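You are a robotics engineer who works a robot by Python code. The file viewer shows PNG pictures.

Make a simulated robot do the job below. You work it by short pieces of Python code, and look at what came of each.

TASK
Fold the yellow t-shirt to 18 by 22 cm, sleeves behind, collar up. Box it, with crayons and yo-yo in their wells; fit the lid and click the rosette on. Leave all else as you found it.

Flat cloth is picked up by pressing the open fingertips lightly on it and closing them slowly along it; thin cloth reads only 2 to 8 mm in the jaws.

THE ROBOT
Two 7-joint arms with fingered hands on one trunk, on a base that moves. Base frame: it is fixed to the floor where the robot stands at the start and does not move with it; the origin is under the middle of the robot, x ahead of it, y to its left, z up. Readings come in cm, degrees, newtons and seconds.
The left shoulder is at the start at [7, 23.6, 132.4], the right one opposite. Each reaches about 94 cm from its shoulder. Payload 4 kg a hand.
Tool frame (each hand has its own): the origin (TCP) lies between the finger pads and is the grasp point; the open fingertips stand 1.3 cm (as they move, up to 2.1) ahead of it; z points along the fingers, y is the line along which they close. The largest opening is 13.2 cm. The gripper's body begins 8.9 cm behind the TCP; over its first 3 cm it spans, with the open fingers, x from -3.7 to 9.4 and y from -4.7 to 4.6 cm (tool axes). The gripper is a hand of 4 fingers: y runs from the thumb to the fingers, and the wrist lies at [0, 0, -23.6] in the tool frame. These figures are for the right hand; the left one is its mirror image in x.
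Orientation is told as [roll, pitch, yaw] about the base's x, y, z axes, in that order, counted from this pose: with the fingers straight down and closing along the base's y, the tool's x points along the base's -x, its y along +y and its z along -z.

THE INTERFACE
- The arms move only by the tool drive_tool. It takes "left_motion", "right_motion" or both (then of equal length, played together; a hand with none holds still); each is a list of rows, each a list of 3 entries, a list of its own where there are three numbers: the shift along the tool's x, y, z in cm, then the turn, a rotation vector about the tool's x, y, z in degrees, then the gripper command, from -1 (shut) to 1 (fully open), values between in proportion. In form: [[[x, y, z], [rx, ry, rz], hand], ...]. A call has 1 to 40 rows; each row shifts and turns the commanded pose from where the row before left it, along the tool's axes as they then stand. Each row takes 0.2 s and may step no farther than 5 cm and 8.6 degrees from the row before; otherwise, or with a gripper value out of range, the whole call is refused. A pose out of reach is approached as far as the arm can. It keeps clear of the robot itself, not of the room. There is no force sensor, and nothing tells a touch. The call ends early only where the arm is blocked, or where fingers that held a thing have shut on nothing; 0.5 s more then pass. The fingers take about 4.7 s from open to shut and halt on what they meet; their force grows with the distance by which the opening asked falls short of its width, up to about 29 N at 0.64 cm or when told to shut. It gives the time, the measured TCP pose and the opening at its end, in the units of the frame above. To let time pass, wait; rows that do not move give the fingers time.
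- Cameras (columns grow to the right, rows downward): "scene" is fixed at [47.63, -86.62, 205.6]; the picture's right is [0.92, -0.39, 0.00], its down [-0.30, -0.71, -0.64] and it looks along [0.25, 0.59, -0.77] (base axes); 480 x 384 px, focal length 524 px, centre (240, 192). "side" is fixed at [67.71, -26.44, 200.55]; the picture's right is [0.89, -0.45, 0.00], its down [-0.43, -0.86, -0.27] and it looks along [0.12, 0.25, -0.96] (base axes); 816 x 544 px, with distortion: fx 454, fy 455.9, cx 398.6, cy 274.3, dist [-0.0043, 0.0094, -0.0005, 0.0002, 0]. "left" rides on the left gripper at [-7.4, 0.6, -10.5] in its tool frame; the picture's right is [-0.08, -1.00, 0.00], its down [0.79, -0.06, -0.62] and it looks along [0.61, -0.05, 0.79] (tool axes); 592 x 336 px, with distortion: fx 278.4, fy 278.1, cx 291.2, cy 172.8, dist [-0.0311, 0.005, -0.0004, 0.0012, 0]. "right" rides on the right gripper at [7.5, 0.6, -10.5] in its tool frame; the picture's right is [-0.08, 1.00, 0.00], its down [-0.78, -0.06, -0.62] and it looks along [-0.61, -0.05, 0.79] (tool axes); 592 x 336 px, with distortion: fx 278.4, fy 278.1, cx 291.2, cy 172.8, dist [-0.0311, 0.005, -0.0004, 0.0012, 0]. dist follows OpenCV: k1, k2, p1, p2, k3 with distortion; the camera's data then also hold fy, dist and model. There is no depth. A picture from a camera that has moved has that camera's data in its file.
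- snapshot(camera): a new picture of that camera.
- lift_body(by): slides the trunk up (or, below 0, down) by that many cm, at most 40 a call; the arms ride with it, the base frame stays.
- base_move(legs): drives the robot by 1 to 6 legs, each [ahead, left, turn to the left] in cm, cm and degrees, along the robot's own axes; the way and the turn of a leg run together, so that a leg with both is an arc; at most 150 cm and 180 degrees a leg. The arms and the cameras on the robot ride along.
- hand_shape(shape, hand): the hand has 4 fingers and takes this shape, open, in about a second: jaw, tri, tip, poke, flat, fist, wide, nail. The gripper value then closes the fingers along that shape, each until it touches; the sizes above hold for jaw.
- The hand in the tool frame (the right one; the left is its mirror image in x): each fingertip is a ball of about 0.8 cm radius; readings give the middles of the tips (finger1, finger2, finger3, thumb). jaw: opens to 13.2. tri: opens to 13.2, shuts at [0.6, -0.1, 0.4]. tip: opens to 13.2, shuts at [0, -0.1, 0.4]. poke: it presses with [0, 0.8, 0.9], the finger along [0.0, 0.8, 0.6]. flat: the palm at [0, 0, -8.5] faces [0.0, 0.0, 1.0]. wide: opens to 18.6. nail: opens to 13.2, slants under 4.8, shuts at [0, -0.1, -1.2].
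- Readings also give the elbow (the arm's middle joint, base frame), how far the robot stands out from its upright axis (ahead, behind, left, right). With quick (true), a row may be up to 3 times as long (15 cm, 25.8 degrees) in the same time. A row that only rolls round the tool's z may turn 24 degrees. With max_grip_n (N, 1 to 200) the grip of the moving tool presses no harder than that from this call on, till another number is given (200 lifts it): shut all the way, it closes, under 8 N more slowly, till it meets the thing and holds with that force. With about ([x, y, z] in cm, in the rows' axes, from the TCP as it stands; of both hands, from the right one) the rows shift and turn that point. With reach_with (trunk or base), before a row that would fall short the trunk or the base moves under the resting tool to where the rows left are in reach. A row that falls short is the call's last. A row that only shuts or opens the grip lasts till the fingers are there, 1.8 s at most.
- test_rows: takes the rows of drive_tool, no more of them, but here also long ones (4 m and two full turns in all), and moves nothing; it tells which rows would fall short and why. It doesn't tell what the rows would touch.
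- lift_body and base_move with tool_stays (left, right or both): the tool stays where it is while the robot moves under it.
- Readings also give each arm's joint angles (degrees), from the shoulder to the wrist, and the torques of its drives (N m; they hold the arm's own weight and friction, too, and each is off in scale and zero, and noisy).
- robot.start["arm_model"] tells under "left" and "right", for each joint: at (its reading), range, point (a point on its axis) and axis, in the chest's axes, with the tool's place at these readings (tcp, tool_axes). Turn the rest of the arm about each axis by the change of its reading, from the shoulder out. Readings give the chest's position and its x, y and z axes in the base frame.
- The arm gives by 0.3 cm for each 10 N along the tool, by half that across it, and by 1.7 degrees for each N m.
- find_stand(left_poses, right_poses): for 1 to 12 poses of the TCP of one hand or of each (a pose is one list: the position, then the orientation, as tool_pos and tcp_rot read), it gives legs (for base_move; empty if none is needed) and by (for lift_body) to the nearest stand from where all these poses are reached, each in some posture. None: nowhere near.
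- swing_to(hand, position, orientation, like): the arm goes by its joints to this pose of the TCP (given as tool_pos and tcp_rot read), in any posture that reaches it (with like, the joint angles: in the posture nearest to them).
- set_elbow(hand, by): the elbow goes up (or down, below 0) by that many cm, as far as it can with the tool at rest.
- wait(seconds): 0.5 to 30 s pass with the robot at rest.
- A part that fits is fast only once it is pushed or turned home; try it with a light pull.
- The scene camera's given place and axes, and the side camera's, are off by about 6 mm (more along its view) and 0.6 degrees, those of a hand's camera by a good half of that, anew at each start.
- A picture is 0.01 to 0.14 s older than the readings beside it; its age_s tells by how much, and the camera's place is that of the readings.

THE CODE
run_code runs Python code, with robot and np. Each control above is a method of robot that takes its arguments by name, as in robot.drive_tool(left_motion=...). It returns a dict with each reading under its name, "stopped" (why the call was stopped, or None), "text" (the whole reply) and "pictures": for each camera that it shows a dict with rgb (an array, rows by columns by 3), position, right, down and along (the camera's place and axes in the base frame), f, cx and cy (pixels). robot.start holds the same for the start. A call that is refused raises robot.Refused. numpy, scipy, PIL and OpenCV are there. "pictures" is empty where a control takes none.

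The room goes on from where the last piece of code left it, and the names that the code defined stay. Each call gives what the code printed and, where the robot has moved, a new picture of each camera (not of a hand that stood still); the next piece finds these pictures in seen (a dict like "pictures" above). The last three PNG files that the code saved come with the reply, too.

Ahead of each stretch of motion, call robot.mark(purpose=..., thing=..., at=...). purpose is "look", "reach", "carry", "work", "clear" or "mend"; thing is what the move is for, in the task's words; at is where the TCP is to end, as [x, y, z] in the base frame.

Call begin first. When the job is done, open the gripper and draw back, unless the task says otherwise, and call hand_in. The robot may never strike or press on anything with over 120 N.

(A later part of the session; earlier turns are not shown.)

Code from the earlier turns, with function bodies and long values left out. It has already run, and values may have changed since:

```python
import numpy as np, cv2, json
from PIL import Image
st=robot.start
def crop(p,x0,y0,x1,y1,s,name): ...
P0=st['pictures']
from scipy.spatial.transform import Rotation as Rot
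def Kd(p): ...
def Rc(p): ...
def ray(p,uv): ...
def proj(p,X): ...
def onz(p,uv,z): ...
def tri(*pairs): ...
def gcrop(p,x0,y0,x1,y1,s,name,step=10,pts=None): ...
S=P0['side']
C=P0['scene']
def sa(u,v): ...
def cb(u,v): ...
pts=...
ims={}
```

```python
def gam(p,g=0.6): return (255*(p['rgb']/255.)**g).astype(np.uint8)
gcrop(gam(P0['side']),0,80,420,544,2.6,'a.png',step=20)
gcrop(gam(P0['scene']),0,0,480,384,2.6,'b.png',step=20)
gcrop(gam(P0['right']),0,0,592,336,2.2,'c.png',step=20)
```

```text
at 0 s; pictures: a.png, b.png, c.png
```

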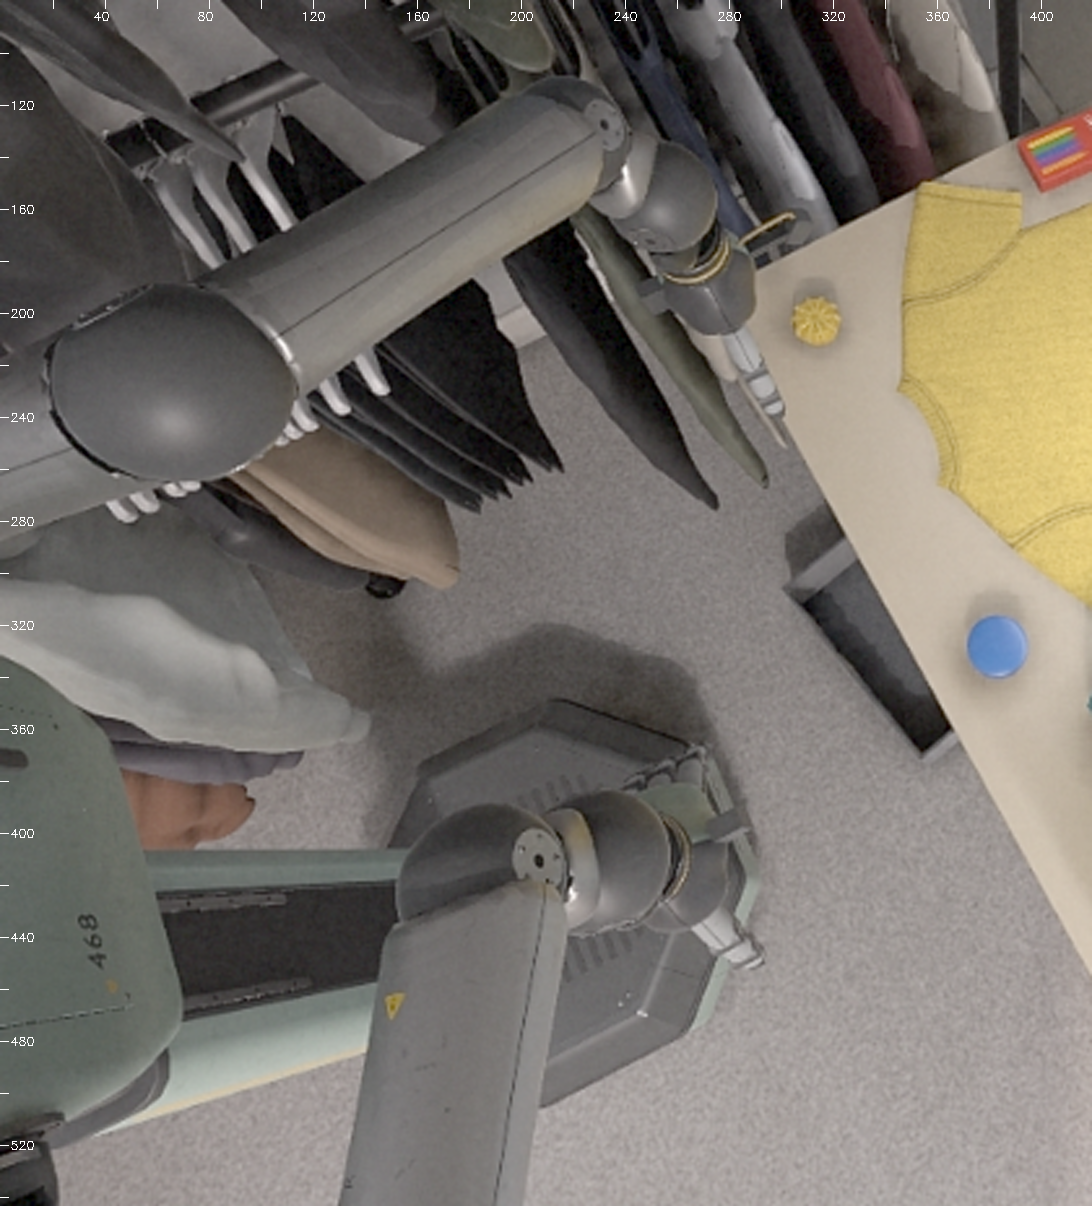

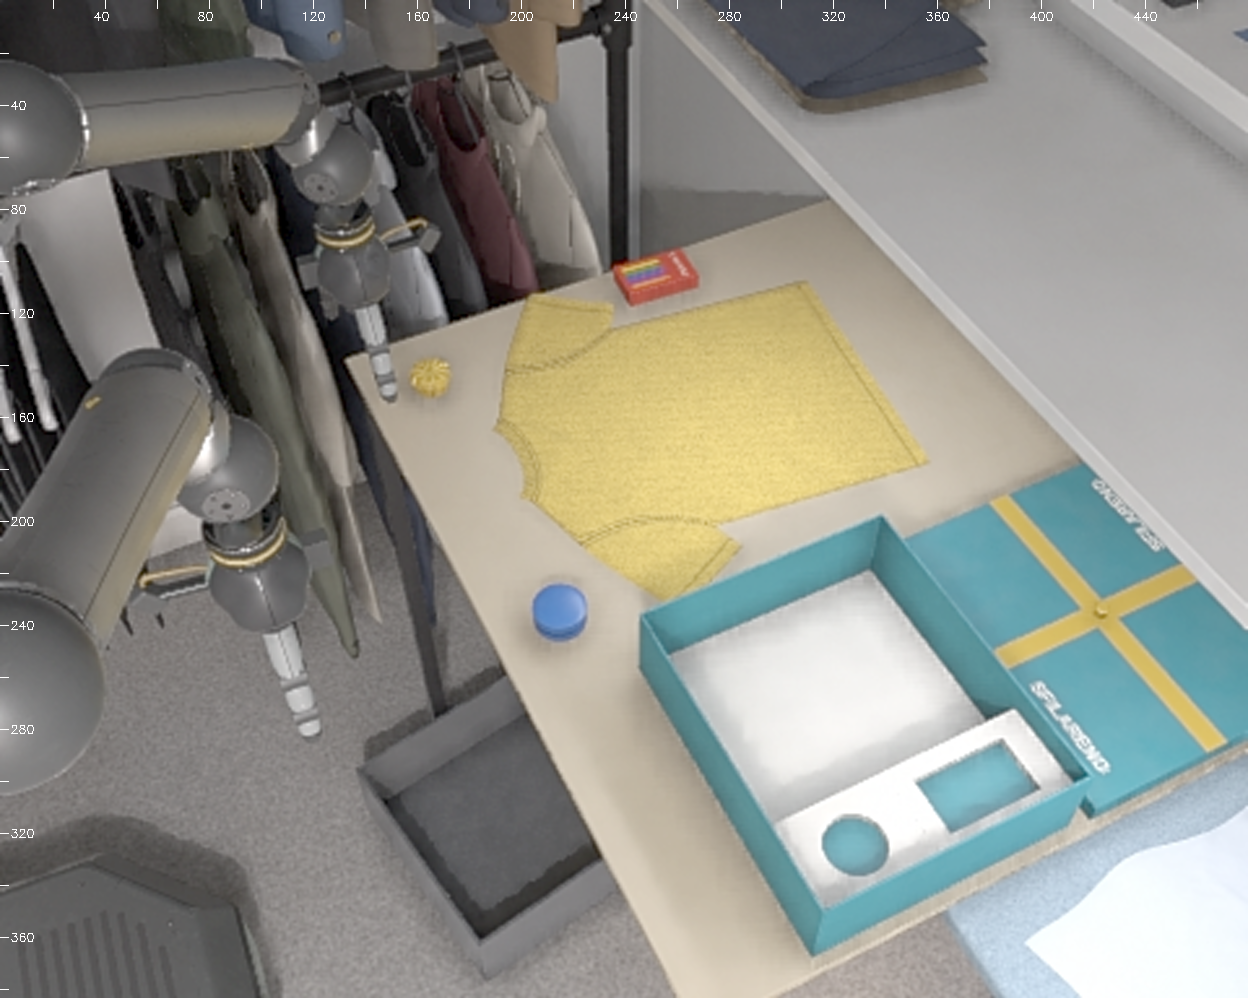

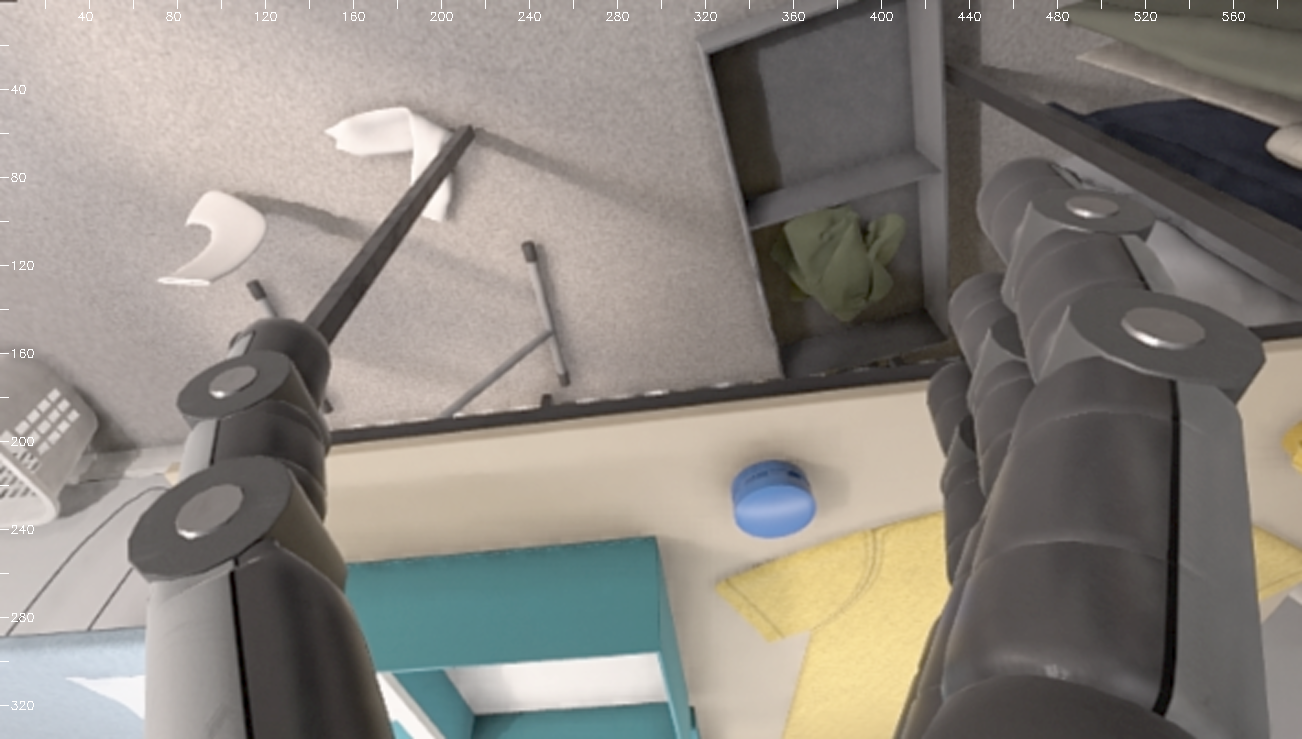

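```python
from scipy.optimize import least_squares
def z2p(x0,y0,s): return lambda u,v:(x0+(u+.5)/s-.5,y0+(v+.5)/s-.5)
s1=z2p(280,110,4.5);c1=z2p(125,80,5);s2=z2p(405,245,4.5);c2=z2p(235,170,5);r1=z2p(130,150,3.5);l1=z2p(80,0,4)
obs=[]
def add(cam,f,**k):
    for n,uv in k.items(): obs.append((cam,n,f(*uv)))
add('side',s1,slL_out=(334,179),slL_in=(509,198),pitL=(508,265),hemL=(902,110),hemR=(1157,572),pitR=(752,749),slR_in=(801,796),slR_out=(699,955),shR=(491,809),neckR=(361,703),neckL=(292,539),shL=(301,385),yoyo=(467,983),cr1=(502,107),cr2=(637,51),cr3=(681,116),cr4=(545,176),ros=(153,421))
add('scene',c1,slL_out=(391,165),slL_in=(556,185),pitL=(553,232),hemL=(929,140),hemR=(1164,489),pitR=(760,607),slR_in=(803,651),shR=(493,647),neckR=(376,554),neckL=(321,425),shL=(346,314),yoyo=(452,768),tFL=(38,288),cr1=(555,110),cr2=(686,78),cr3=(719,127),cr4=(587,164),ros=(204,325))
add('side',s2,bFL=(70,458),bBL=(528,185),bBR=(919,767),bFR=(443,1090),fBL=(485,231),iBL=(770,592),w1=(586,758),w2=(749,656),w3=(819,761),w4=(656,866),wC=(486,902),stud=(927,322),tFR=(215,1208),b0FL=(60,479),xFL=(889,316),xFR=(918,358),rR=(1107,620),rL=(716,73))
add('scene',c2,bFL=(58,329),bBL=(521,139),bBR=(923,642),bFR=(413,902),b0FL=(54,433),b0FR=(388,990),fBL=(498,245),iBL=(778,513),w1=(583,653),w2=(753,569),w3=(828,664),w4=(652,752),wC=(470,774),stud=(942,323),xFL=(903,324),xFR=(936,365),rR=(1148,596),rL=(729,118),lFR=(931,703),l0FR=(922,724))
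add('right',r1,b0FL=(588,327),bFL=(594,513),slR_out=(681,406),slR_in=(771,497),pitR=(833,479),shR=(935,316),yoyo=(778,288))
add('left',l1,tFL=(248,311))
R0=np.diag([-1.,1,-1])
def Rtool(rpy): return Rot.from_euler('xyz',rpy,degrees=True).as_matrix()@R0
def rpy_of(R): return Rot.from_matrix(R@R0.T).as_euler('xyz',degrees=True)
known={}
for h in ['left','right']:
    known['th'+h]=np.array(st[h+'_tool_pos'])+Rtool(st[h+'_tcp_rot'])@np.array(st[h+'_fingertips'][3])
    print(h,proj(S,known['th'+h]),proj(C,known['th'+h]))
groups={'zt':['tFL','tFR','b0FL','b0FR','l0FR'],'zs':['slL_out','slL_in','pitL','hemL','hemR','pitR','slR_in','slR_out','shR','neckR','neckL','shL'],'zb':['bFL','bBL','bBR','bFR'],'zi':['iBL','w1','w2','w3','w4','wC'],'zl':['xFL','xFR','rR','rL','lFR'],'zc':['cr1','cr2','cr3','cr4']}
names=sorted({o[1] for o in obs}); cams=['side','scene','right','left']; G=list(groups)
def corr(p,d):
    q=dict(p); R=Rot.from_rotvec(np.radians(d[3:])).as_matrix()@Rc(p)
    q['position']=np.array(p['position'])+Rc(p).T@d[:3]; q['right'],q['down'],q['along']=R; return q
X0=[]
for n in names:
    o=[(P0[c],uv) for c,m,uv in obs if m==n]
    X0.append(tri(*o)[0] if len(o)>1 else onz(*o[0],87.5))
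x0=np.r_[np.zeros(24),np.ravel(X0),[87.5,87.7,97,94,89.7,89]]
extra=[('side','thleft',(298.3,236.3)),('scene','thleft',(149.3,151.5)),('side','thright',(289.5,448)),('scene','thright',(119,279.5))]
def res(x):
    cc={c:corr(P0[c],x[6*i:6*i+6]) for i,c in enumerate(cams)}
    X=dict(zip(names,x[24:24+3*len(names)].reshape(-1,3))); Z=dict(zip(G,x[-len(G):]))
    r=[]
    for c,n,uv in obs: r+=list((proj(cc[c],X[n])[0]-uv)/(0.4 if n not in('ros','stud') else 1))
    for c,n,uv in extra: r+=list((proj(cc[c],known[n])[0]-uv)/2.5)
    for i,c in enumerate(cams):
        k=1 if i<2 else .6
        r+=list(x[6*i:6*i+3]/(np.array([.4,.4,.6])*k+(0 if i<2 else .1)))+list(x[6*i+3:6*i+6]/(.4*k+(0 if i<2 else .1)))
    for g in G:
        for n in groups[g]: r.append((X[n][2]-Z[g])/0.03)
    r.append((Z['zs']-Z['zt']-.2)/.1)
    r+=list((X['bFL']-X['b0FL'])[:2]/.05)+list((X['bFR']-X['b0FR'])[:2]/.05)+list((X['lFR']-X['l0FR'])[:2]/.05)
    return np.array(r)
sol=least_squares(res,x0,loss='soft_l1')
x=sol.x; print(sol.cost)
DC={c:x[6*i:6*i+6] for i,c in enumerate(cams)}; print(DC)
XX=dict(zip(names,x[24:24+3*len(names)].reshape(-1,3))); ZZ=dict(zip(G,x[-len(G):])); print(ZZ)
for n in names: print(n,XX[n])
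cov=np.linalg.inv(sol.jac.T@sol.jac); print(np.sqrt(np.diag(cov))[-6:])
Sc=corr(S,DC['side']);Cc=corr(C,DC['scene']);Rr=corr(P0['right'],DC['right'])
def line3(pa,a1,a2,pb,b1,b2):
    o,v1=ray(pb,b1);_,v2=ray(pb,b2);n=np.cross(v1,v2)
    out=[]
    for a in(a1,a2):
        oa,va=ray(pa,a); out.append(oa+va*((o-oa)@n)/(va@n))
    return np.array(out)
print('shelf low edge',line3(Sc,s2(718,0),s2(1215,697),Cc,c2(881,0),c2(1225,362)))
print('shelf top edge',line3(Sc,s2(745,0),s2(1215,655),Cc,c2(912,0),c2(1225,322)))
print('bin',tri((Sc,(302.5,305.5)),(Cc,(137.5,295.5))),tri((Sc,(354,370)),(Cc,(185,362))))
```

```text
left [[296.88 233.86]] [[143.94 146.66]]
right [[288.67 447.97]] [[114.33 277.51]]
25.65400811989099
{'side': array([ 0.2 ,  0.15, -0.48, -0.2 ,  0.06, -0.14]), 'scene': array([-0.53, -0.44, -0.13, -0.18,  0.32,  0.16]), 'right': array([ 0.16, -0.06,  0.26, -0.09, -0.8 ,  0.06]), 'left': array([ 0.11, -0.01,  0.1 ,  0.  , -0.06, -0.02])}
{'zt': np.float64(89.99356653508376), 'zs': np.float64(90.17679541516634), 'zb': np.float64(99.52223851388645), 'zi': np.float64(96.13648526966338), 'zl': np.float64(92.10968858637999), 'zc': np.float64(92.06947765216292)}
b0FL [ 77.58 -17.41  90.  ]
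b0FR [ 79.69 -50.46  89.99]
bBL [104.95 -15.71  99.52]
bBR [106.89 -48.53  99.52]
bFL [ 77.6  -17.43  99.53]
bFR [ 79.69 -50.46  99.52]
cr1 [97.91 38.24 92.07]
cr2 [107.14  37.97  92.07]
cr3 [107.32  32.7   92.07]
cr4 [98.01 32.76 92.07]
fBL [104.81 -15.9   90.5 ]
hemL [120.5   27.96  90.18]
hemR [118.69  -5.11  90.18]
iBL [106.31 -38.86  96.14]
l0FR [109.5  -48.89  89.99]
lFR [109.49 -48.88  92.11]
neckL [74.77 19.23 90.18]
neckR [74.2   8.41 90.18]
pitL [93.98 29.42 90.18]
pitR [92.77 -3.98 90.17]
rL [120.44 -14.08  92.11]
rR [122.57 -48.29  92.11]
ros [70.57 29.11 91.25]
shL [79.35 27.79 90.17]
shR [77.97 -0.51 90.17]
slL_in [95.99 33.48 90.18]
slL_out [86.89 39.51 90.18]
slR_in [93.89 -7.58 90.18]
slR_out [ 84.51 -12.9   90.17]
stud [122.51 -31.08  93.06]
tFL [62.18 37.68 89.99]
tFR [ 68.07 -52.25  89.99]
w1 [ 93.86 -41.59  96.13]
w2 [103.61 -41.01  96.14]
w3 [103.99 -46.72  96.14]
w4 [ 94.21 -47.29  96.14]
wC [ 86.06 -45.01  96.14]
xFL [121.29 -29.89  92.11]
xFR [121.4  -32.58  92.11]
yoyo [72.39 -8.92 92.43]
[0.5  0.51 0.45 0.48 0.52 0.63]
shelf low edge [[103.57 -16.17 130.23]
 [104.94 -44.38 130.55]]
shelf top edge [[104.29 -16.66 130.56]
 [105.27 -43.07 131.44]]
bin (array([49.28, 28.09, 12.98]), [0.17, 0.17]) (array([57.78, -5.96, 12.77]), [0.21, 0.21])
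at 0 s; pictures: none, as the robot has not moved
```

```python
for h in ['left','right']: print(h,proj(Sc,known['th'+h]),proj(Cc,known['th'+h]))
print('olive tip',tri((Sc,(294,266)),(Cc,(136,252))))
print('beige tip',tri((Sc,(302,250)),(Cc,(146,239))))
print('button',tri((Sc,(242,65)),(Cc,(128,14))))
print('base corner',tri((Sc,(215,349)),(Cc,(37,329))))
print('base pts z10',[onz(Sc,uv,10) for uv in [(215,349),(270,368),(291,420),(268,475)]])
print('base pts z3',[onz(Sc,uv,3) for uv in [(215,349),(270,368),(291,420),(268,475)]])
print('leg R foot',onz(Rr,(211,58),0),'leg L foot',onz(Rr,(432,32),0))
print('floor cloth',[onz(Rr,uv,2) for uv in [(148,60),(183,49),(200,98),(97,87),(72,127)]])
print('bin pts',[onz(Rr,uv,13) for uv in [(318,22),(352,170)]])
print('navy shirt corner',tri((Sc,(503,119)),(Cc,(312,38))),tri((Sc,(597,83)),(Cc,(379,26))))
print('shelf',line3(Sc,(398,10),(770,545),Cc,(247,0),(479.5,242)))
gcrop(gam(P0['side']),150,0,560,200,3,'a.png',step=20)
gcrop(gam(P0['scene']),60,0,480,130,3,'b.png',step=20)
gcrop(gam(P0['left']),0,0,592,336,2,'c.png',step=20)
```

```text
left [[296.92 235.22]] [[149.08 149.72]]
right [[289.   448.21]] [[119.75 280.74]]
olive tip (array([53.93, 41.46, 23.95]), [0.02, 0.02])
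beige tip (array([59.58, 46.5 , 23.5 ]), [0.06, 0.06])
button (array([ 68.8 ,  42.24, 129.03]), [0.1, 0.1])
base corner (array([10.07, 26.88, 16.25]), [0.9, 0.9])
base pts z10 [array([ 9.04, 28.31, 10.  ]), array([26.69, 10.75, 10.  ]), array([ 26.49, -12.01,  10.  ]), array([ 10.57, -26.74,  10.  ])]
base pts z3 [array([ 6.89, 30.33,  3.  ]), array([25.19, 12.12,  3.  ]), array([ 24.98, -11.47,   3.  ]), array([  8.47, -26.74,   3.  ])]
leg R foot [ 69.23 -50.91   0.  ] leg L foot [65.89 38.93  0.  ]
floor cloth [array([ 67.28, -76.54,   2.  ]), array([ 64.32, -60.74,   2.  ]), array([ 85.31, -59.49,   2.  ]), array([  76.44, -103.54,    2.  ]), array([  94.46, -125.79,    2.  ])]
bin pts [array([56.96, -7.31, 13.  ]), array([122.9 ,   8.19,  13.  ])]
navy shirt corner (array([105.04,   7.35, 133.48]), [0.19, 0.19]) (array([123.88,   6.67, 132.55]), [0.11, 0.11])
shelf [[102.4   42.75 126.57]
 [102.85 -63.5  134.61]]
at 0 s; pictures: a.png, b.png, c.png
```

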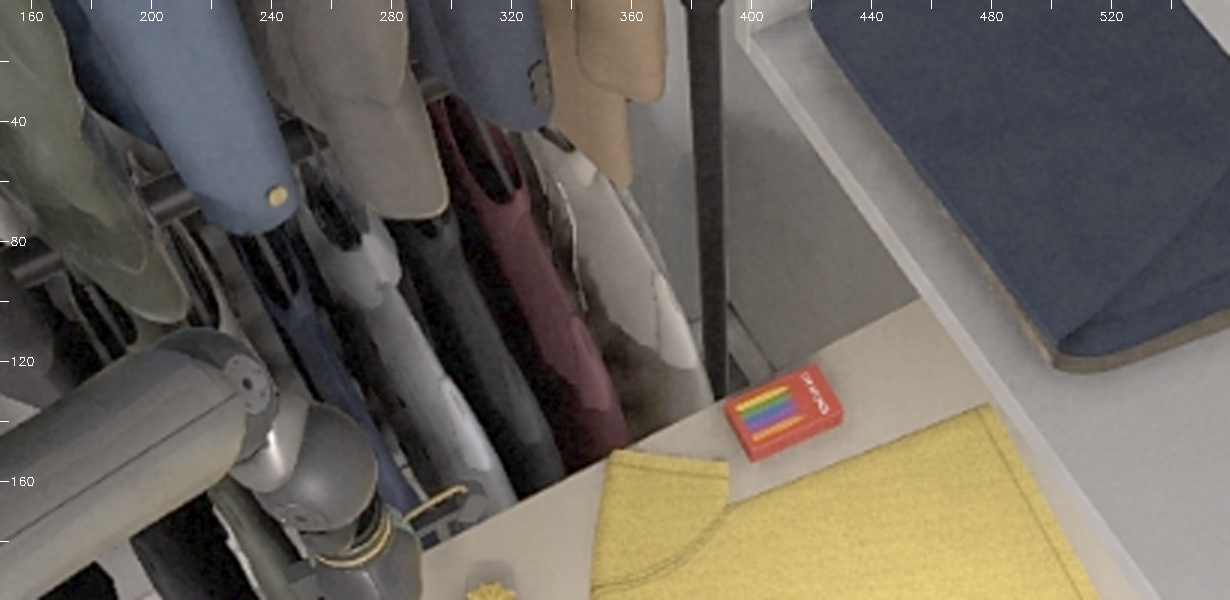

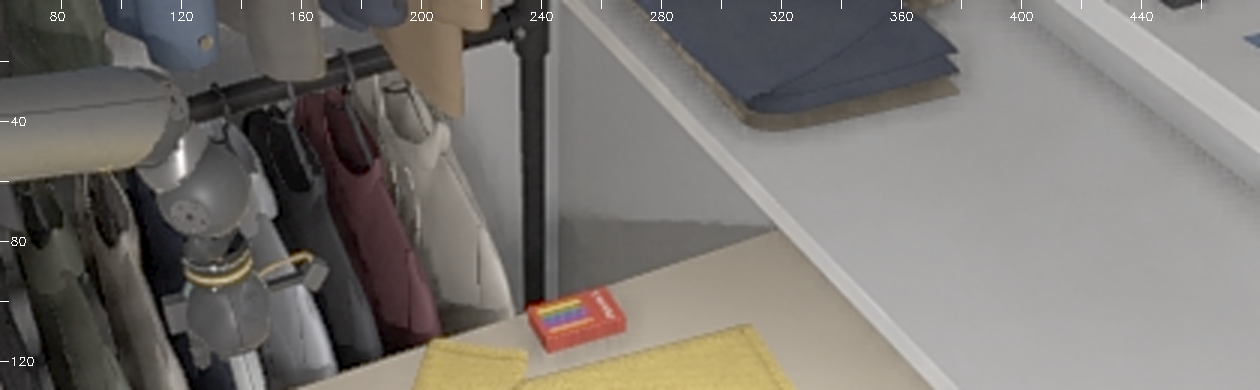

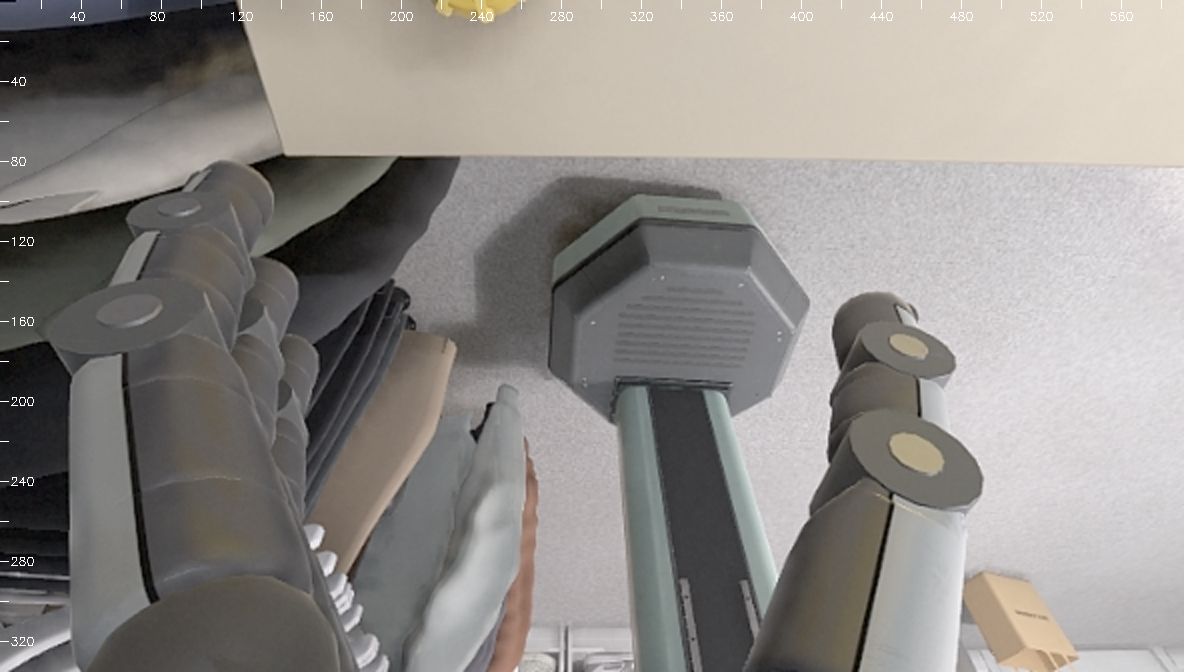

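```python
AM=st['arm_model']
def rv(a,t):
    a=np.asarray(a,float);K=np.array([[0,-a[2],a[1]],[a[2],0,-a[0]],[-a[1],a[0],0]])
    return np.eye(3)+np.sin(t)*K+(1-np.cos(t))*K@K
MOD={}
for h in AM:
    m=AM[h]; ax=np.array(m['axis'],float); ax/=np.linalg.norm(ax,axis=1)[:,None]
    U,_,Vt=np.linalg.svd(np.array(m['tool_axes'],float).T)
    MOD[h]=dict(q0=np.array(m['at']),lim=np.array(m['range']),pt=np.array(m['point'],float),ax=ax,tcp=np.array(m['tcp'],float),R=U@Vt)
def fk(h,q,ch):
    m=MOD[h];R=ch[1].copy();t=ch[0].copy();P=[];A=[]
    for i in range(7):
        P.append(R@m['pt'][i]+t);A.append(R@m['ax'][i])
        Ri=rv(m['ax'][i],np.radians(q[i]-m['q0'][i])); t=t+R@(m['pt'][i]-Ri@m['pt'][i]); R=R@Ri
    return R@m['tcp']+t,R@m['R'],np.array(P),np.array(A)
def chest(x,y,hd,z): 
    R=rv([0,0,1],np.radians(hd)); return (np.array([x,y,z])+R@[0.55,0,0],R)
def chest_of(r): return (np.array(r['chest position'],float),np.array(r['chest axes'],float).T)
for h in AM:
    p,R,P,A=fk(h,st[h+'_joint angles'],chest_of(st)); print(p,rpy_of(R),P[3],st[h+'_tool_pos'])
def ik(h,p,R,ch,q0,it=60,marg=2):
    q=np.array(q0,float);lim=MOD[h]['lim']
    for k in range(it):
        pp,RR,P,A=fk(h,q,ch)
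        e=np.r_[p-pp,Rot.from_matrix(R@RR.T).as_rotvec()*25]
        if np.linalg.norm(e)<0.03: break
        J=np.vstack([np.cross(A,pp-P).T,A.T*25])
        free=np.ones(7,bool)
        for _ in range(3):
            Jf=J*free
            dq=np.degrees(Jf.T@np.linalg.solve(Jf@Jf.T+2.0*np.eye(6),e))
            bad=((q<=lim[:,0]+marg+1e-6)&(dq<0))|((q>=lim[:,1]-marg-1e-6)&(dq>0))
            if not (bad&free).any(): break
            free&=~bad
        dq*=min(1,15/max(1e-9,np.abs(dq).max()))
        q=np.clip(q+dq,lim[:,0]+marg,lim[:,1]-marg)
    return q,np.linalg.norm(e)
for h in AM:
    P=MOD[h]['pt']; print(np.linalg.norm(P[3]-P[1]),np.linalg.norm(P[4]-P[3]),np.linalg.norm(P[5]-P[4]),np.linalg.norm(MOD[h]['tcp']-P[5]))
    q=np.array([90,0,0,2,0,0,0.]); p,R,P,A=fk(h,q,chest(0,0,0,0)); print(p,np.linalg.norm(P[5]-P[1]));print(P,A,R)
# shirt frame
O=(XX['neckL']+XX['neckR'])/2; H=(XX['hemL']+XX['hemR'])/2
eu=(H-O)/np.linalg.norm(H-O); ev=np.array([-eu[1],eu[0],0])
print(O,eu)
for n in groups['zs']: print(n,(XX[n]-O)@eu,(XX[n]-O)@ev)
```

```text
[ 63.19  25.45 102.95] [-0.23 -0.4  -0.02] [ 38.06  13.72 144.88] [63.62, 25.4, 102.73]
[ 45.38 -16.59 110.22] [-0.24 -0.3  -0.34] [ 32.19 -41.17 148.89] [45.84, -16.66, 109.98]
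34.880348335416606 28.186922499627375 7.8450557678068815 23.631914861051783
[101.31  23.63   2.51] 70.6945070502325
[[ 7.02 16.29  0.05]
 [ 7.02 23.61  0.04]
 [17.44 23.61  0.09]
 [41.74 23.61  3.33]
 [69.86 23.62  1.28]
 [77.69 23.62  1.59]
 [83.19 23.62  1.8 ]] [[ 0.   -1.    0.  ]
 [-0.    0.    1.  ]
 [-1.   -0.   -0.  ]
 [ 0.   -1.    0.  ]
 [-0.04  0.    1.  ]
 [ 0.   -1.    0.  ]
 [-1.   -0.   -0.04]] [[-0.   -0.04  1.  ]
 [ 1.    0.    0.  ]
 [-0.    1.    0.04]]
34.8783098787771 28.189781836686855 7.841874775842827 23.64142339200413
[101.32 -23.49   2.52] 70.69219092836744
[[  7.02 -16.16   0.06]
 [  7.02 -23.49   0.07]
 [ 17.44 -23.5    0.11]
 [ 41.75 -23.49   3.34]
 [ 69.86 -23.49   1.3 ]
 [ 77.7  -23.5    1.6 ]
 [ 83.2  -23.49   1.81]] [[ 0.   -1.    0.  ]
 [ 0.   -0.   -1.  ]
 [ 1.   -0.    0.  ]
 [ 0.   -1.    0.  ]
 [ 0.04 -0.   -1.  ]
 [ 0.   -1.    0.  ]
 [ 1.    0.    0.04]] [[-0.   -0.04  1.  ]
 [ 1.    0.    0.  ]
 [-0.    1.    0.04]]
[74.48 13.82 90.18] [ 1.   -0.05 -0.  ]
slL_out 11.031793121450299 26.308849403090452
slL_in 20.435640295699603 20.771471404599183
pitL 18.640919239034037 16.607768861075083
hemL 45.20887441443472 16.55732027011296
hemR 45.145134114376965 -16.55732027011296
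pitR 19.207237158887132 -16.80298171861149
slR_in 20.513181314071538 -20.341625512584567
slR_out 11.430198103438858 -26.151737003362605
shR 4.24687955478849 -14.118844072593074
neckR 0.002088001260841994 -5.417370659944252
neckL -0.0020880012608276892 5.417370659944251
shL 4.127389870764732 14.20690135610815
at 0 s; pictures: none, as the robot has not moved
```

```python
def W(u,v,z=None):
    p=O+u*eu+v*ev
    if z is not None: p[2]=z
    return p
def octa(x,y,hd): return np.array([[x+29*np.cos(a),y+29*np.sin(a)] for a in np.radians(hd+22.5+45*np.arange(8))])
BIN=np.array([[49.3,28.1],[57.4,-6.8],[123,8.5],[115,43.5]])
def segd(p,a,b):
    t=np.clip((p-a)@(b-a)/((b-a)@(b-a)),0,1); return np.linalg.norm(p-a-t*(b-a))
def polyd(A,B):
    d=min(min(segd(p,B[i],B[(i+1)%len(B)]) for p in A for i in range(len(B))),min(segd(p,A[i],A[(i+1)%len(A)]) for p in B for i in range(len(A))))
    ins=any(cv2.pointPolygonTest(B.astype(np.float32),tuple(map(float,p)),False)>0 for p in A) or any(cv2.pointPolygonTest(A.astype(np.float32),tuple(map(float,p)),False)>0 for p in B)
    return -d if ins else d
LEG=np.array([[67,-53],[67,-48.5],[71.5,-48.5],[71.5,-53]])
def baseclear(x,y,hd):
    o=octa(x,y,hd); return min(polyd(o,BIN),polyd(o,LEG))
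def shoulder(x,y,hd,s): return np.array([x,y])+rv([0,0,1],np.radians(hd))[:2,:2]@[7,23.55*s]
out=[]
for hd in range(-60,91,10):
  for y in range(-44,8,3):
    for x in np.arange(56,10,-1.):
        if x<(57.4 if y<-6 else 40) and baseclear(x,y,hd)>2.5 and baseclear(x-1,y,hd)>2.5 and baseclear(x-4,y,hd)>2.5 and x<48: break
    L=shoulder(x,y,hd,1);Rr_=shoulder(x,y,hd,-1)
    d=lambda s,u,v:np.linalg.norm(W(u,v)[:2]-s)
    out.append((x,y,hd,d(L,13.5,21),d(Rr_,42,12.5),d(Rr_,42,5),d(L,13.5,3),d(L,42,-12.5),d(L,42,12.5),d(Rr_,13.5,3)))
out=np.array(out)
print('x y hd | L->Aleft R->Bleft R->Bfin L->Afin | L->Bright L->Bleft R->Afin')
print(out[np.argsort(out[:,3:7].max(1))[:12]])
print(out[np.argsort(out[:,7:10].max(1))[:6]])
```

```text
x y hd | L->Aleft R->Bleft R->Bfin L->Afin | L->Bright L->Bleft R->Afin
[[ 24.     1.    50.    79.61  77.82  74.59  77.85 107.65 106.66  48.45]
 [ 25.    -5.    50.    79.81  79.66  75.93  76.66 105.58 105.97  50.99]
 [ 24.    -2.    50.    80.14  79.13  75.66  77.7  107.07 106.77  50.06]
 [ 23.     4.    50.    80.19  77.52  74.58  79.11 109.29 107.63  47.87]
 [ 42.   -32.    60.    80.12  80.24  74.35  69.91  91.62  99.61  58.22]
 [ 26.    -8.    50.    79.59  80.31  76.32  75.75 104.16 105.26  52.1 ]
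 [ 22.     7.    50.    80.88  77.35  74.7   80.47 110.99 108.68  47.49]
 [ 21.     7.    40.    77.98  81.55  78.66  78.06 108.87 106.    51.83]
 [ 22.     4.    40.    77.22  81.81  78.65  76.61 107.11 104.89  52.33]
 [ 26.   -11.    50.    80.46  81.91  77.72  75.95 103.82 105.64  54.1 ]
 [ 23.     1.    40.    76.58  82.19  78.77  75.26 105.4  103.86  53.02]
 [ 25.     1.    60.    82.39  74.02  71.06  80.06 109.45 109.1   44.41]]
[[ 24.     4.   -30.    49.04 108.14 104.94  46.53  77.07  75.31  78.56]
 [ 42.   -32.    10.    60.79 101.    95.06  49.37  71.27  78.91  78.39]
 [ 23.     7.   -30.    49.3  107.88 104.89  47.92  78.91  76.25  78.14]
 [ 25.    -5.   -20.    53.09 107.83 103.95  48.51  77.71  78.01  79.08]
 [ 25.     1.   -30.    48.99 108.49 105.1   45.32  75.3   74.5   79.11]
 [ 24.    -2.   -20.    53.02 107.25 103.56  49.52  79.34  78.71  78.23]]
at 0 s; pictures: none, as the robot has not moved
```

```python
def show(r,keys=('tool_pos','tcp_rot','width','fingertips','joint angles','elbow'),hands=('left','right')):
    global last
    last=r
    print('t',r.get('t'),'stopped',r.get('stopped'),'base',r.get('robot x, y, heading'),'chest',r.get('chest position'))
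    for h in hands:
        print(h,*[f"{k}={r[h+'_'+k]}" for k in keys if h+'_'+k in r])
def pose(yaw,tilt=0):
    # fingers lean forward by tilt toward direction yaw (closing axis stays level, at yaw+90)
    return rv([0,0,1],np.radians(yaw))@rv([0,1,0],np.radians(-tilt))@R0
print(pose(0,25)[:,2])
print(robot.find_stand(left_poses=[[88,34,91,*rpy_of(pose(165,-20))]],right_poses=[[115,25,91,*rpy_of(pose(0,25))]]))
robot.mark(purpose='reach',thing='yellow t-shirt',at=[115,25,91])
r=robot.hand_shape(shape='tip',hand='right'); 
r=robot.hand_shape(shape='tip',hand='left'); show(r)
```

```text
[ 0.42  0.   -0.91]
{'stopped': None, 'text': 'legs: None\nby: None', 'legs': None, 'by': None, 'pictures': {}}
t 1.8 stopped None base [-0.02, 0.03, -0.1] chest [0.54, -0.06, 132.36]
left tool_pos=[63.67, 25.39, 102.75] tcp_rot=[-0.2, -0.2, 0.0] width=13.17 fingertips=[[-2.27, 10.01, -1.04], [-0.04, 7.44, 0.44], [2.31, 10.0, -1.06], [-0.01, -7.64, 0.25]] joint angles=[115.9, -19.8, 137.7, 78.2, 56.7, 30.8, -57.4] elbow=[38.09, 13.8, 144.89]
right tool_pos=[45.88, -16.67, 110.0] tcp_rot=[-0.2, 0.0, -0.3] width=13.17 fingertips=[[2.35, 10.3, -1.3], [-0.05, 7.38, 0.49], [-2.34, 10.34, -1.26], [0.04, -7.65, 0.41]] joint angles=[126.1, 34.9, -118.4, 120.1, -70.1, 21.7, 81.9] elbow=[32.19, -41.21, 148.9]
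at 2 s; pictures: scene, side
```

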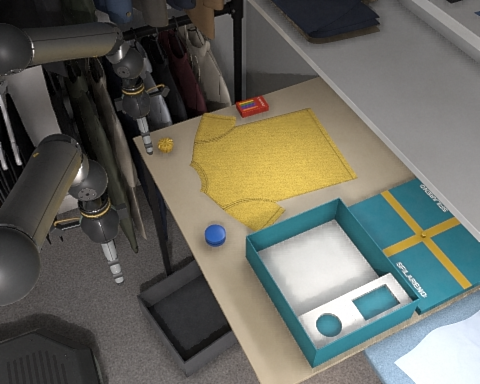

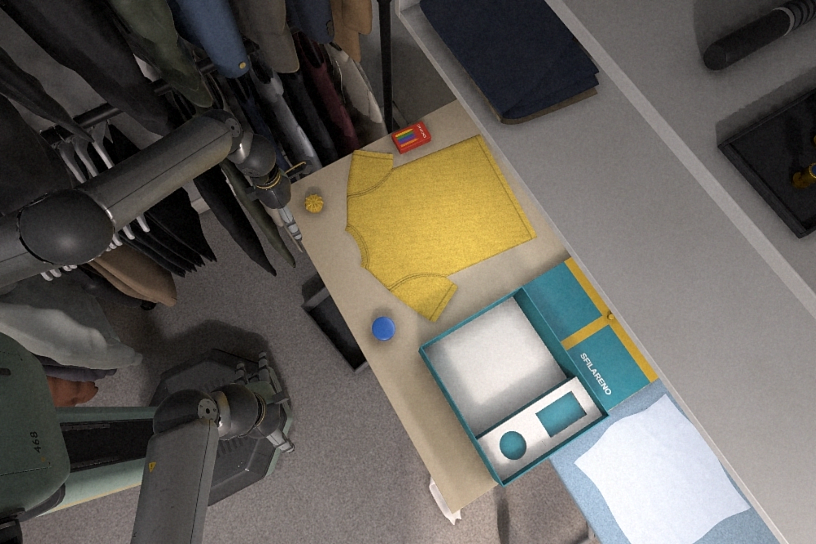

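```python
def slack(x,y,hd,zc,s,p,zax):
    # reach slack (cm) of the wrist point, with the shoulder's inward limit
    sh=np.r_[shoulder(x,y,hd,s),zc]; w=p-23.63*zax
    d=rv([0,0,1],np.radians(-hd))@(w-sh); d[1]*=s
    n=np.linalg.norm(d); a=np.arcsin(d[1]/n); lim=np.radians(-21.5)
    if a>=lim: return 70.5-n
    dd=np.sqrt(n*n+34.85**2-2*n*34.85*np.cos(lim-a)); return 35.9-dd
def zax(yaw,t): return pose(yaw,t)[:,2]
res_=[]
for hd in range(-50,71,5):
  for y in range(-40,9,2):
    for x in np.arange(47,10,-.5):
        if x<(57.4 if y<-6 else 40) and baseclear(x,y,hd)>2.5 and baseclear(x-4,y,hd)>2.5: break
    f=lambda s,u,v,yaw,t:slack(x,y,hd,118,s,W(u,v,91),zax(yaw,t))
    res_.append((x,y,hd,f(1,13,21,-8,30),f(1,13,5,-8,30),f(1,13,-2,-8,30),f(-1,40,13.5,5,30),f(-1,40,5,5,30),
        f(1,13,-21,10,30),f(1,13,2,10,30),f(-1,40,-13.5,5,30),f(-1,40,-5,5,30),
        f(-1,13,-21,10,30),f(-1,13,2,10,30),f(1,40,-13.5,-8,30),f(1,40,-5,-8,30),f(1,40,13.5,0,30)))
res_=np.array(res_)
for nm,cols in [('left side L->A R->B',[3,4,5,6,7]),('right side L->A R->B',[8,9,10,11]),('right side R->A L->B',[12,13,14,15]),('L->both hems',[14,16])]:
    print(nm); i=np.argsort(-res_[:,cols].min(1))[:7]; print(res_[i][:,[0,1,2]+cols])
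```

```text
left side L->A R->B
[[ 26.5  -10.    50.     1.23   2.43   0.62   0.33   5.68]
 [ 23.5    0.    40.     5.42   3.35   0.17  -0.13   4.42]
 [ 25.    -6.    45.     3.37   3.42   1.06  -0.33   4.72]
 [ 24.5   -4.    45.     3.21   2.31  -0.36   0.42   5.27]
 [ 27.   -12.    50.     1.14   3.29   1.84  -0.56   4.97]
 [ 26.    -8.    50.     1.19   1.46  -0.67   1.17   6.33]
 [ 24.    -2.    40.     5.7    4.59   1.7   -0.8    3.95]]
right side L->A R->B
[[ 42.   -32.    55.    10.94  14.35  18.05  11.48]
 [ 41.   -34.    55.    11.33  12.72  15.94   9.31]
 [ 41.5  -32.    50.    13.88  16.43  15.75   9.14]
 [ 39.   -30.    50.    10.69  14.82  15.35   9.04]
 [ 41.5  -34.    60.     8.38  10.38  18.16  11.58]
 [ 40.   -36.    60.     8.09   8.31  15.7    9.1 ]
 [ 37.   -28.    50.     7.86  13.37  15.16   9.12]]
right side R->A L->B
[[ 27.5  -14.     5.    22.2    0.4   -0.14   0.14]
 [ 26.   -10.     0.    21.25   0.3   -0.16   0.54]
 [ 23.5   -2.   -10.    18.38  -0.27  -0.26   1.23]
 [ 24.5   -6.    -5.    19.85   0.02  -0.36   0.74]
 [ 29.   -18.    10.    22.71   0.34  -0.31  -0.48]
 [ 23.     2.   -15.    16.96  -0.5    0.14   2.01]
 [ 31.   -22.    15.    22.99   0.21  -0.2   -0.83]]
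L->both hems
[[ 42.   -32.   -30.    25.28  10.86]
 [ 23.     2.   -50.    12.42  10.82]
 [ 23.5    0.   -50.    13.29  10.82]
 [ 42.   -32.   -35.    26.    10.75]
 [ 22.5    4.   -50.    11.49  10.75]
 [ 24.    -2.   -50.    14.09  10.75]
 [ 42.   -32.   -25.    24.29  10.71]]
at 2 s; pictures: none, as the robot has not moved
```

```python
# shelf edge: sub-pixel edge points in both fixed cameras, line parallel to the table edge
from scipy.ndimage import map_coordinates, gaussian_filter
def edgepts(p,a,b,n=30,w=3,ch=None,sign=0,img=None):
    im=(p['rgb'] if img is None else img).astype(float)
    a=np.array(a,float);b=np.array(b,float);d=(b-a)/np.linalg.norm(b-a);nn=np.array([-d[1],d[0]]);out=[]
    s=np.arange(-w,w+.01,.1)
    for t in np.linspace(0,1,n):
        c=a+t*(b-a);prof=0
        for k in(-1,0,1):
            q=c+k*d+s[:,None]*nn
            prof=prof+np.stack([map_coordinates(im[:,:,j],[q[:,1],q[:,0]],order=1,mode='nearest') for j in range(3)],1)
        g=np.gradient(gaussian_filter(prof,(4,0)),axis=0)
        g=np.linalg.norm(g,axis=1) if ch is None else (np.abs(g@ch) if sign==0 else sign*(g@ch))
        i=np.argmax(g); m=(np.abs(s-s[i])<=1.2); ww=np.maximum(g[m]-.4*g[i],0)
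        out.append(c+(s[m]@ww/max(ww.sum(),1e-9))*nn)
    return np.array(out)
e1=edgepts(S,(420,42),(660,386),w=3);e2=edgepts(C,(262,17),(478,239),w=3)
def rs(x):
    a=np.array([x[0],0,x[1]]);d=np.array([x[2],1,0]);r=[]
    for p,e in((Sc,e1),(Cc,e2)):
        n=np.cross(a-p['position'],d);n/=np.linalg.norm(n); r+=[ray(p,uv)[1]@n*480 for uv in e]
    return np.array(r)
s_=least_squares(rs,[103,130,-.06],loss='soft_l1',f_scale=.3);print('shelf',s_.x,np.round(rs(s_.x),1))
SHZ=129.0
def shelfx(y): return 102.3-0.06*y
BOXC=np.mean([XX[k] for k in('bFL','bFR','bBL','bBR')],0); bang=np.radians(3.5); BR=rv([0,0,1],bang)
def armpts(h,q,ch):
    p,R,P,A=fk(h,q,ch);o=[]
    for a,b,r0,r1 in[(P[1],P[3],6,5.5),(P[3],P[4],5.2,4.3),(P[4],P[5],4.3,4.2),(P[5],p-12*R[:,2],4.2,4.7)]:
        for t in np.linspace(0,1,7): o.append([*(a+t*(b-a)),r0+t*(r1-r0)])
    sx=1 if h=='right' else -1
    o.append([*(p+R@[7.5*sx,.6,-10.5]),2.5])
    return np.array(o)
def clear(h,q,ch):
    o=armpts(h,q,ch)
    dx=np.maximum(shelfx(o[:,1])-o[:,0],0);dz=np.maximum(np.maximum(SHZ-o[:,2],o[:,2]-134),0)
    sh=(np.hypot(dx,dz)-o[:,3]).min()
    l=(o[:,:3]-BOXC)@BR; bx=(np.linalg.norm(np.maximum(np.c_[np.abs(l[:,0])-13.9,np.abs(l[:,1])-16.7,l[:,2]],0),axis=1)-o[:,3]).min()
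    return round(sh,1),round(bx,1),round((o[:,1]+o[:,3]).max(),1)
def armarm(ql,qr,ch):
    a=armpts('left',ql,ch)[3:];b=armpts('right',qr,ch)[3:]
    return round((np.linalg.norm(a[:,None,:3]-b[None,:,:3],axis=2)-a[:,None,3]-b[None,:,3]).min(),1)
rng=np.random.default_rng(0)
def sols(h,p,R,ch,n=25):
    lim=MOD[h]['lim'];o=[]
    for i in range(n):
        q0=np.array([rng.uniform(50,140),rng.uniform(-20,70),rng.uniform(-140,140),rng.uniform(20,100),rng.uniform(-60,60),rng.uniform(-90,90),rng.uniform(-150,150)])
        q,e=ik(h,np.array(p,float),R,ch,q0)
        if e<.1:o.append(q)
    return sorted(o,key=lambda q:q[2])
for zc in(118,):
    ch=chest(41,-32.5,52,zc); print('baseclear',baseclear(41,-32.5,52))
    for nm,h,p,R in[('B',"right",W(40.5,-14,91.3),pose(-3,20)),('Bup',"right",W(38,-22,97),pose(-3,20)),('A','left',W(13.5,-21,91.3),pose(20,10))]:
        print(nm,p)
        for q in sols(h,p,R,ch,14): print(q.round(0),fk(h,q,ch)[2][3].round(0),clear(h,q,ch))
```

```text
shelf [102.33 130.2   -0.06] [ 4.3  0.3  0.2  0.1 -0.  -0.1  0.   0.  -0.1 -0.1  0.1  0.  -0.1  0.2  0.1  0.1 -0.1  0.3  0.2  0.1  0.1  0.1  0.   0.1 -0.2 -0.3 -0.5 -0.7 -0.9
 -2.6 -0.3 -0.3 -0.2 -0.2 -0.2 -0.2 -0.2 -0.2 -0.2 -0.1 -0.2 -0.1 -0.  -0.1 -0.   0.   0.   0.   0.1  0.1  0.1 -0.   0.4  0.4  0.5  0.3  0.2  0.1
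  0.1  0.1]
baseclear 3.5463567561579867
B [114.18  -2.31  91.3 ]
[ 117.   26. -145.   72.  -60.   16.   98.] [ 93. -26. 131.] (np.float64(2.4), np.float64(9.9), np.float64(2.6))
[  45.   19.  -13.   79.   19. -112.  -54.] [ 88. -28.  97.] (np.float64(11.3), np.float64(-5.5), np.float64(2.6))
[  45.   19.  -12.   80.   16. -112.  -52.] [ 88. -28.  97.] (np.float64(11.3), np.float64(-5.5), np.float64(2.6))
[  84.  -21.   73.   64.   82.   -7. -165.] [ 77.  -9. 116.] (np.float64(3.9), np.float64(9.9), np.float64(3.4))
[111. -19. 125.  76.  46.  24. 170.] [ 77. -11. 128.] (np.float64(4.1), np.float64(9.9), np.float64(2.6))
[111. -19. 125.  76.  45.  24. 170.] [ 77. -11. 128.] (np.float64(4.1), np.float64(9.9), np.float64(2.6))
[117. -15. 138.  78.  32.  29. 161.] [ 78. -12. 131.] (np.float64(4.2), np.float64(9.9), np.float64(2.6))
[119. -12. 145.  79.  24.  30. 155.] [ 79. -14. 133.] (np.float64(4.3), np.float64(9.9), np.float64(2.6))
Bup [111.26 -10.16  97.  ]
[ 132.   38. -145.   93.  -67.   11.  100.] [ 94. -36. 135.] (np.float64(0.5), np.float64(5.8), np.float64(-5.2))
[ 123.   45. -127.   90.  -79.    3.   95.] [ 96. -37. 131.] (np.float64(-0.6), np.float64(5.8), np.float64(-5.2))
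[126. -21. 130.  97.  40.  23. 154.] [ 73. -13. 136.] (np.float64(0.8), np.float64(5.8), np.float64(-5.2))
[133. -14. 145.  99.  23.  26. 145.] [ 75. -17. 140.] (np.float64(1.5), np.float64(5.8), np.float64(-5.3))
[134. -13. 145.  99.  22.  26. 145.] [ 75. -17. 140.] (np.float64(1.5), np.float64(5.8), np.float64(-5.2))
A [86.85 -7.87 91.3 ]
[ 117.  -21. -114.   78.  -57.   22. -109.] [ 56.   1. 131.] (np.float64(20.1), np.float64(4.2), np.float64(6.3))
[ 117.  -21. -114.   78.  -57.   22. -109.] [ 56.   1. 131.] (np.float64(20.1), np.float64(4.2), np.float64(6.3))
[ 108.  -19. -105.   74.  -70.   14. -116.] [ 57.   3. 127.] (np.float64(19.3), np.float64(4.2), np.float64(8.3))
at 2 s; pictures: none, as the robot has not moved
```

```python
def leg_to(r,x,y,hd):
    x0,y0,h0=r['robot x, y, heading']; th=np.radians(hd-h0)
    d=rv([0,0,1],-np.radians(h0)-th/2)[:2,:2]@[x-x0,y-y0]
    if abs(th)>1e-6: d*=(th/2)/np.sin(th/2)
    return [round(float(d[0]),2),round(float(d[1]),2),round(float(hd-h0),2)]
leg=leg_to(last,40.5,-32.5,50);print(leg)
robot.mark(purpose='reach',thing='yellow t-shirt',at=[114,-2,91])
r=robot.base_move(legs=[leg],tool_stays='left'); show(r); print(r['text'][:300]); print(r['stands out'],r['pictures'].keys())
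```

```text
[23.77, -48.1, 50.1]
t 3.3 stopped None base [1.64, -3.18, 3.0] chest [1.94, -2.77, 132.34]
left tool_pos=[63.55, 25.52, 102.79] tcp_rot=[-0.2, -0.1, 0.2] width=13.17 fingertips=[[-2.31, 10.21, -1.22], [-0.04, 7.44, 0.44], [2.25, 10.18, -1.23], [0.0, -7.59, 0.32]] joint angles=[115.8, -20.5, 137.3, 78.4, 57.4, 30.4, -59.4] elbow=[38.71, 12.51, 144.82]
right tool_pos=[48.07, -17.01, 110.07] tcp_rot=[-0.2, -0.1, 2.7] width=13.17 fingertips=[[2.35, 10.3, -1.3], [-0.05, 7.38, 0.49], [-2.34, 10.34, -1.26], [0.04, -7.65, 0.41]] joint angles=[126.1, 34.9, -118.4, 120.1, -70.1, 21.7, 82.0] elbow=[35.69, -42.2, 148.89]
t: 3.3
left_tool_pos: [63.55, 25.52, 102.79]
left_tcp_rot: [-0.2, -0.1, 0.2]
left_width: 13.17
left_shape: tip
left_fingertips: [[-2.31, 10.21, -1.22], [-0.04, 7.44, 0.44], [2.25, 10.18, -1.23], [0.0, -7.59, 0.32]]
left_joint angles: [115.8, -20.5, 137.3, 78.4, 57.4, 30.4, -59.4]
left_joint torques:
[73.0, 29.0, 36.0, 49.0] dict_keys([])
at 3 s; pictures: scene, right, side
```

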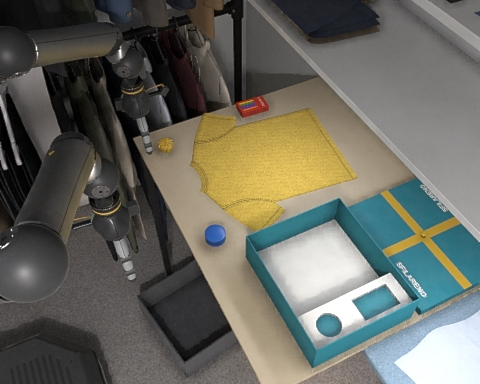

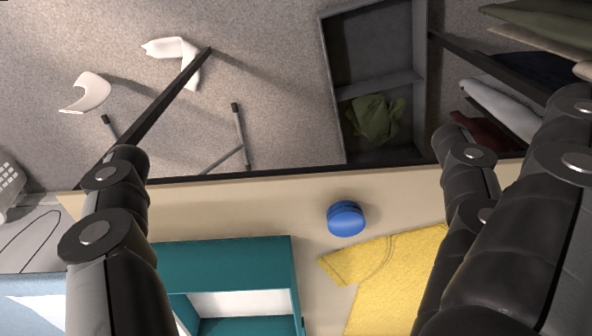

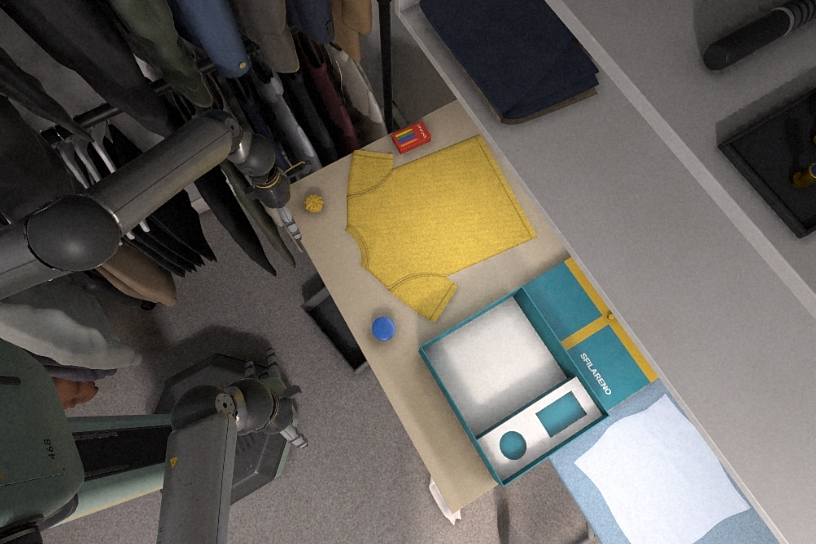

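```python
print(r['text'][300:]); print([k for k in r.keys()])
```

```text
[21.42, 1.14, -4.0, -6.08, 0.23, -0.39, 0.03]
left_elbow: [38.71, 12.51, 144.82]
right_tool_pos: [48.07, -17.01, 110.07]
right_tcp_rot: [-0.2, -0.1, 2.7]
right_width: 13.17
right_shape: tip
right_fingertips: [[2.35, 10.3, -1.3], [-0.05, 7.38, 0.49], [-2.34, 10.34, -1.26], [0.04, -7.65, 0.41]]
right_joint angles: [126.1, 34.9, -118.4, 120.1, -70.1, 21.7, 82.0]
right_joint torques: [12.22, -2.0, 6.65, -3.02, 0.15, -0.12, -0.24]
right_elbow: [35.69, -42.2, 148.89]
trunk travel left (down, up): [-80.3, 13.7]
robot x, y, heading: [1.64, -3.18, 3.0]
stands out: [73.0, 29.0, 36.0, 49.0]
chest position: [1.94, -2.77, 132.34]
chest axes: [[0.9986, 0.0523, -0.0035], [-0.0523, 0.9986, 0.0001], [0.0035, 0.0001, 1.0]]
cut short: leg 1
['stopped', 'text', 't', 'left_tool_pos', 'left_tcp_rot', 'left_width', 'left_shape', 'left_fingertips', 'left_joint angles', 'left_joint torques', 'left_elbow', 'right_tool_pos', 'right_tcp_rot', 'right_width', 'right_shape', 'right_fingertips', 'right_joint angles', 'right_joint torques', 'right_elbow', 'trunk travel left (down, up)', 'robot x, y, heading', 'stands out', 'chest position', 'chest axes', 'cut short', 'pictures']
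at 3 s; pictures: none, as the robot has not moved
```

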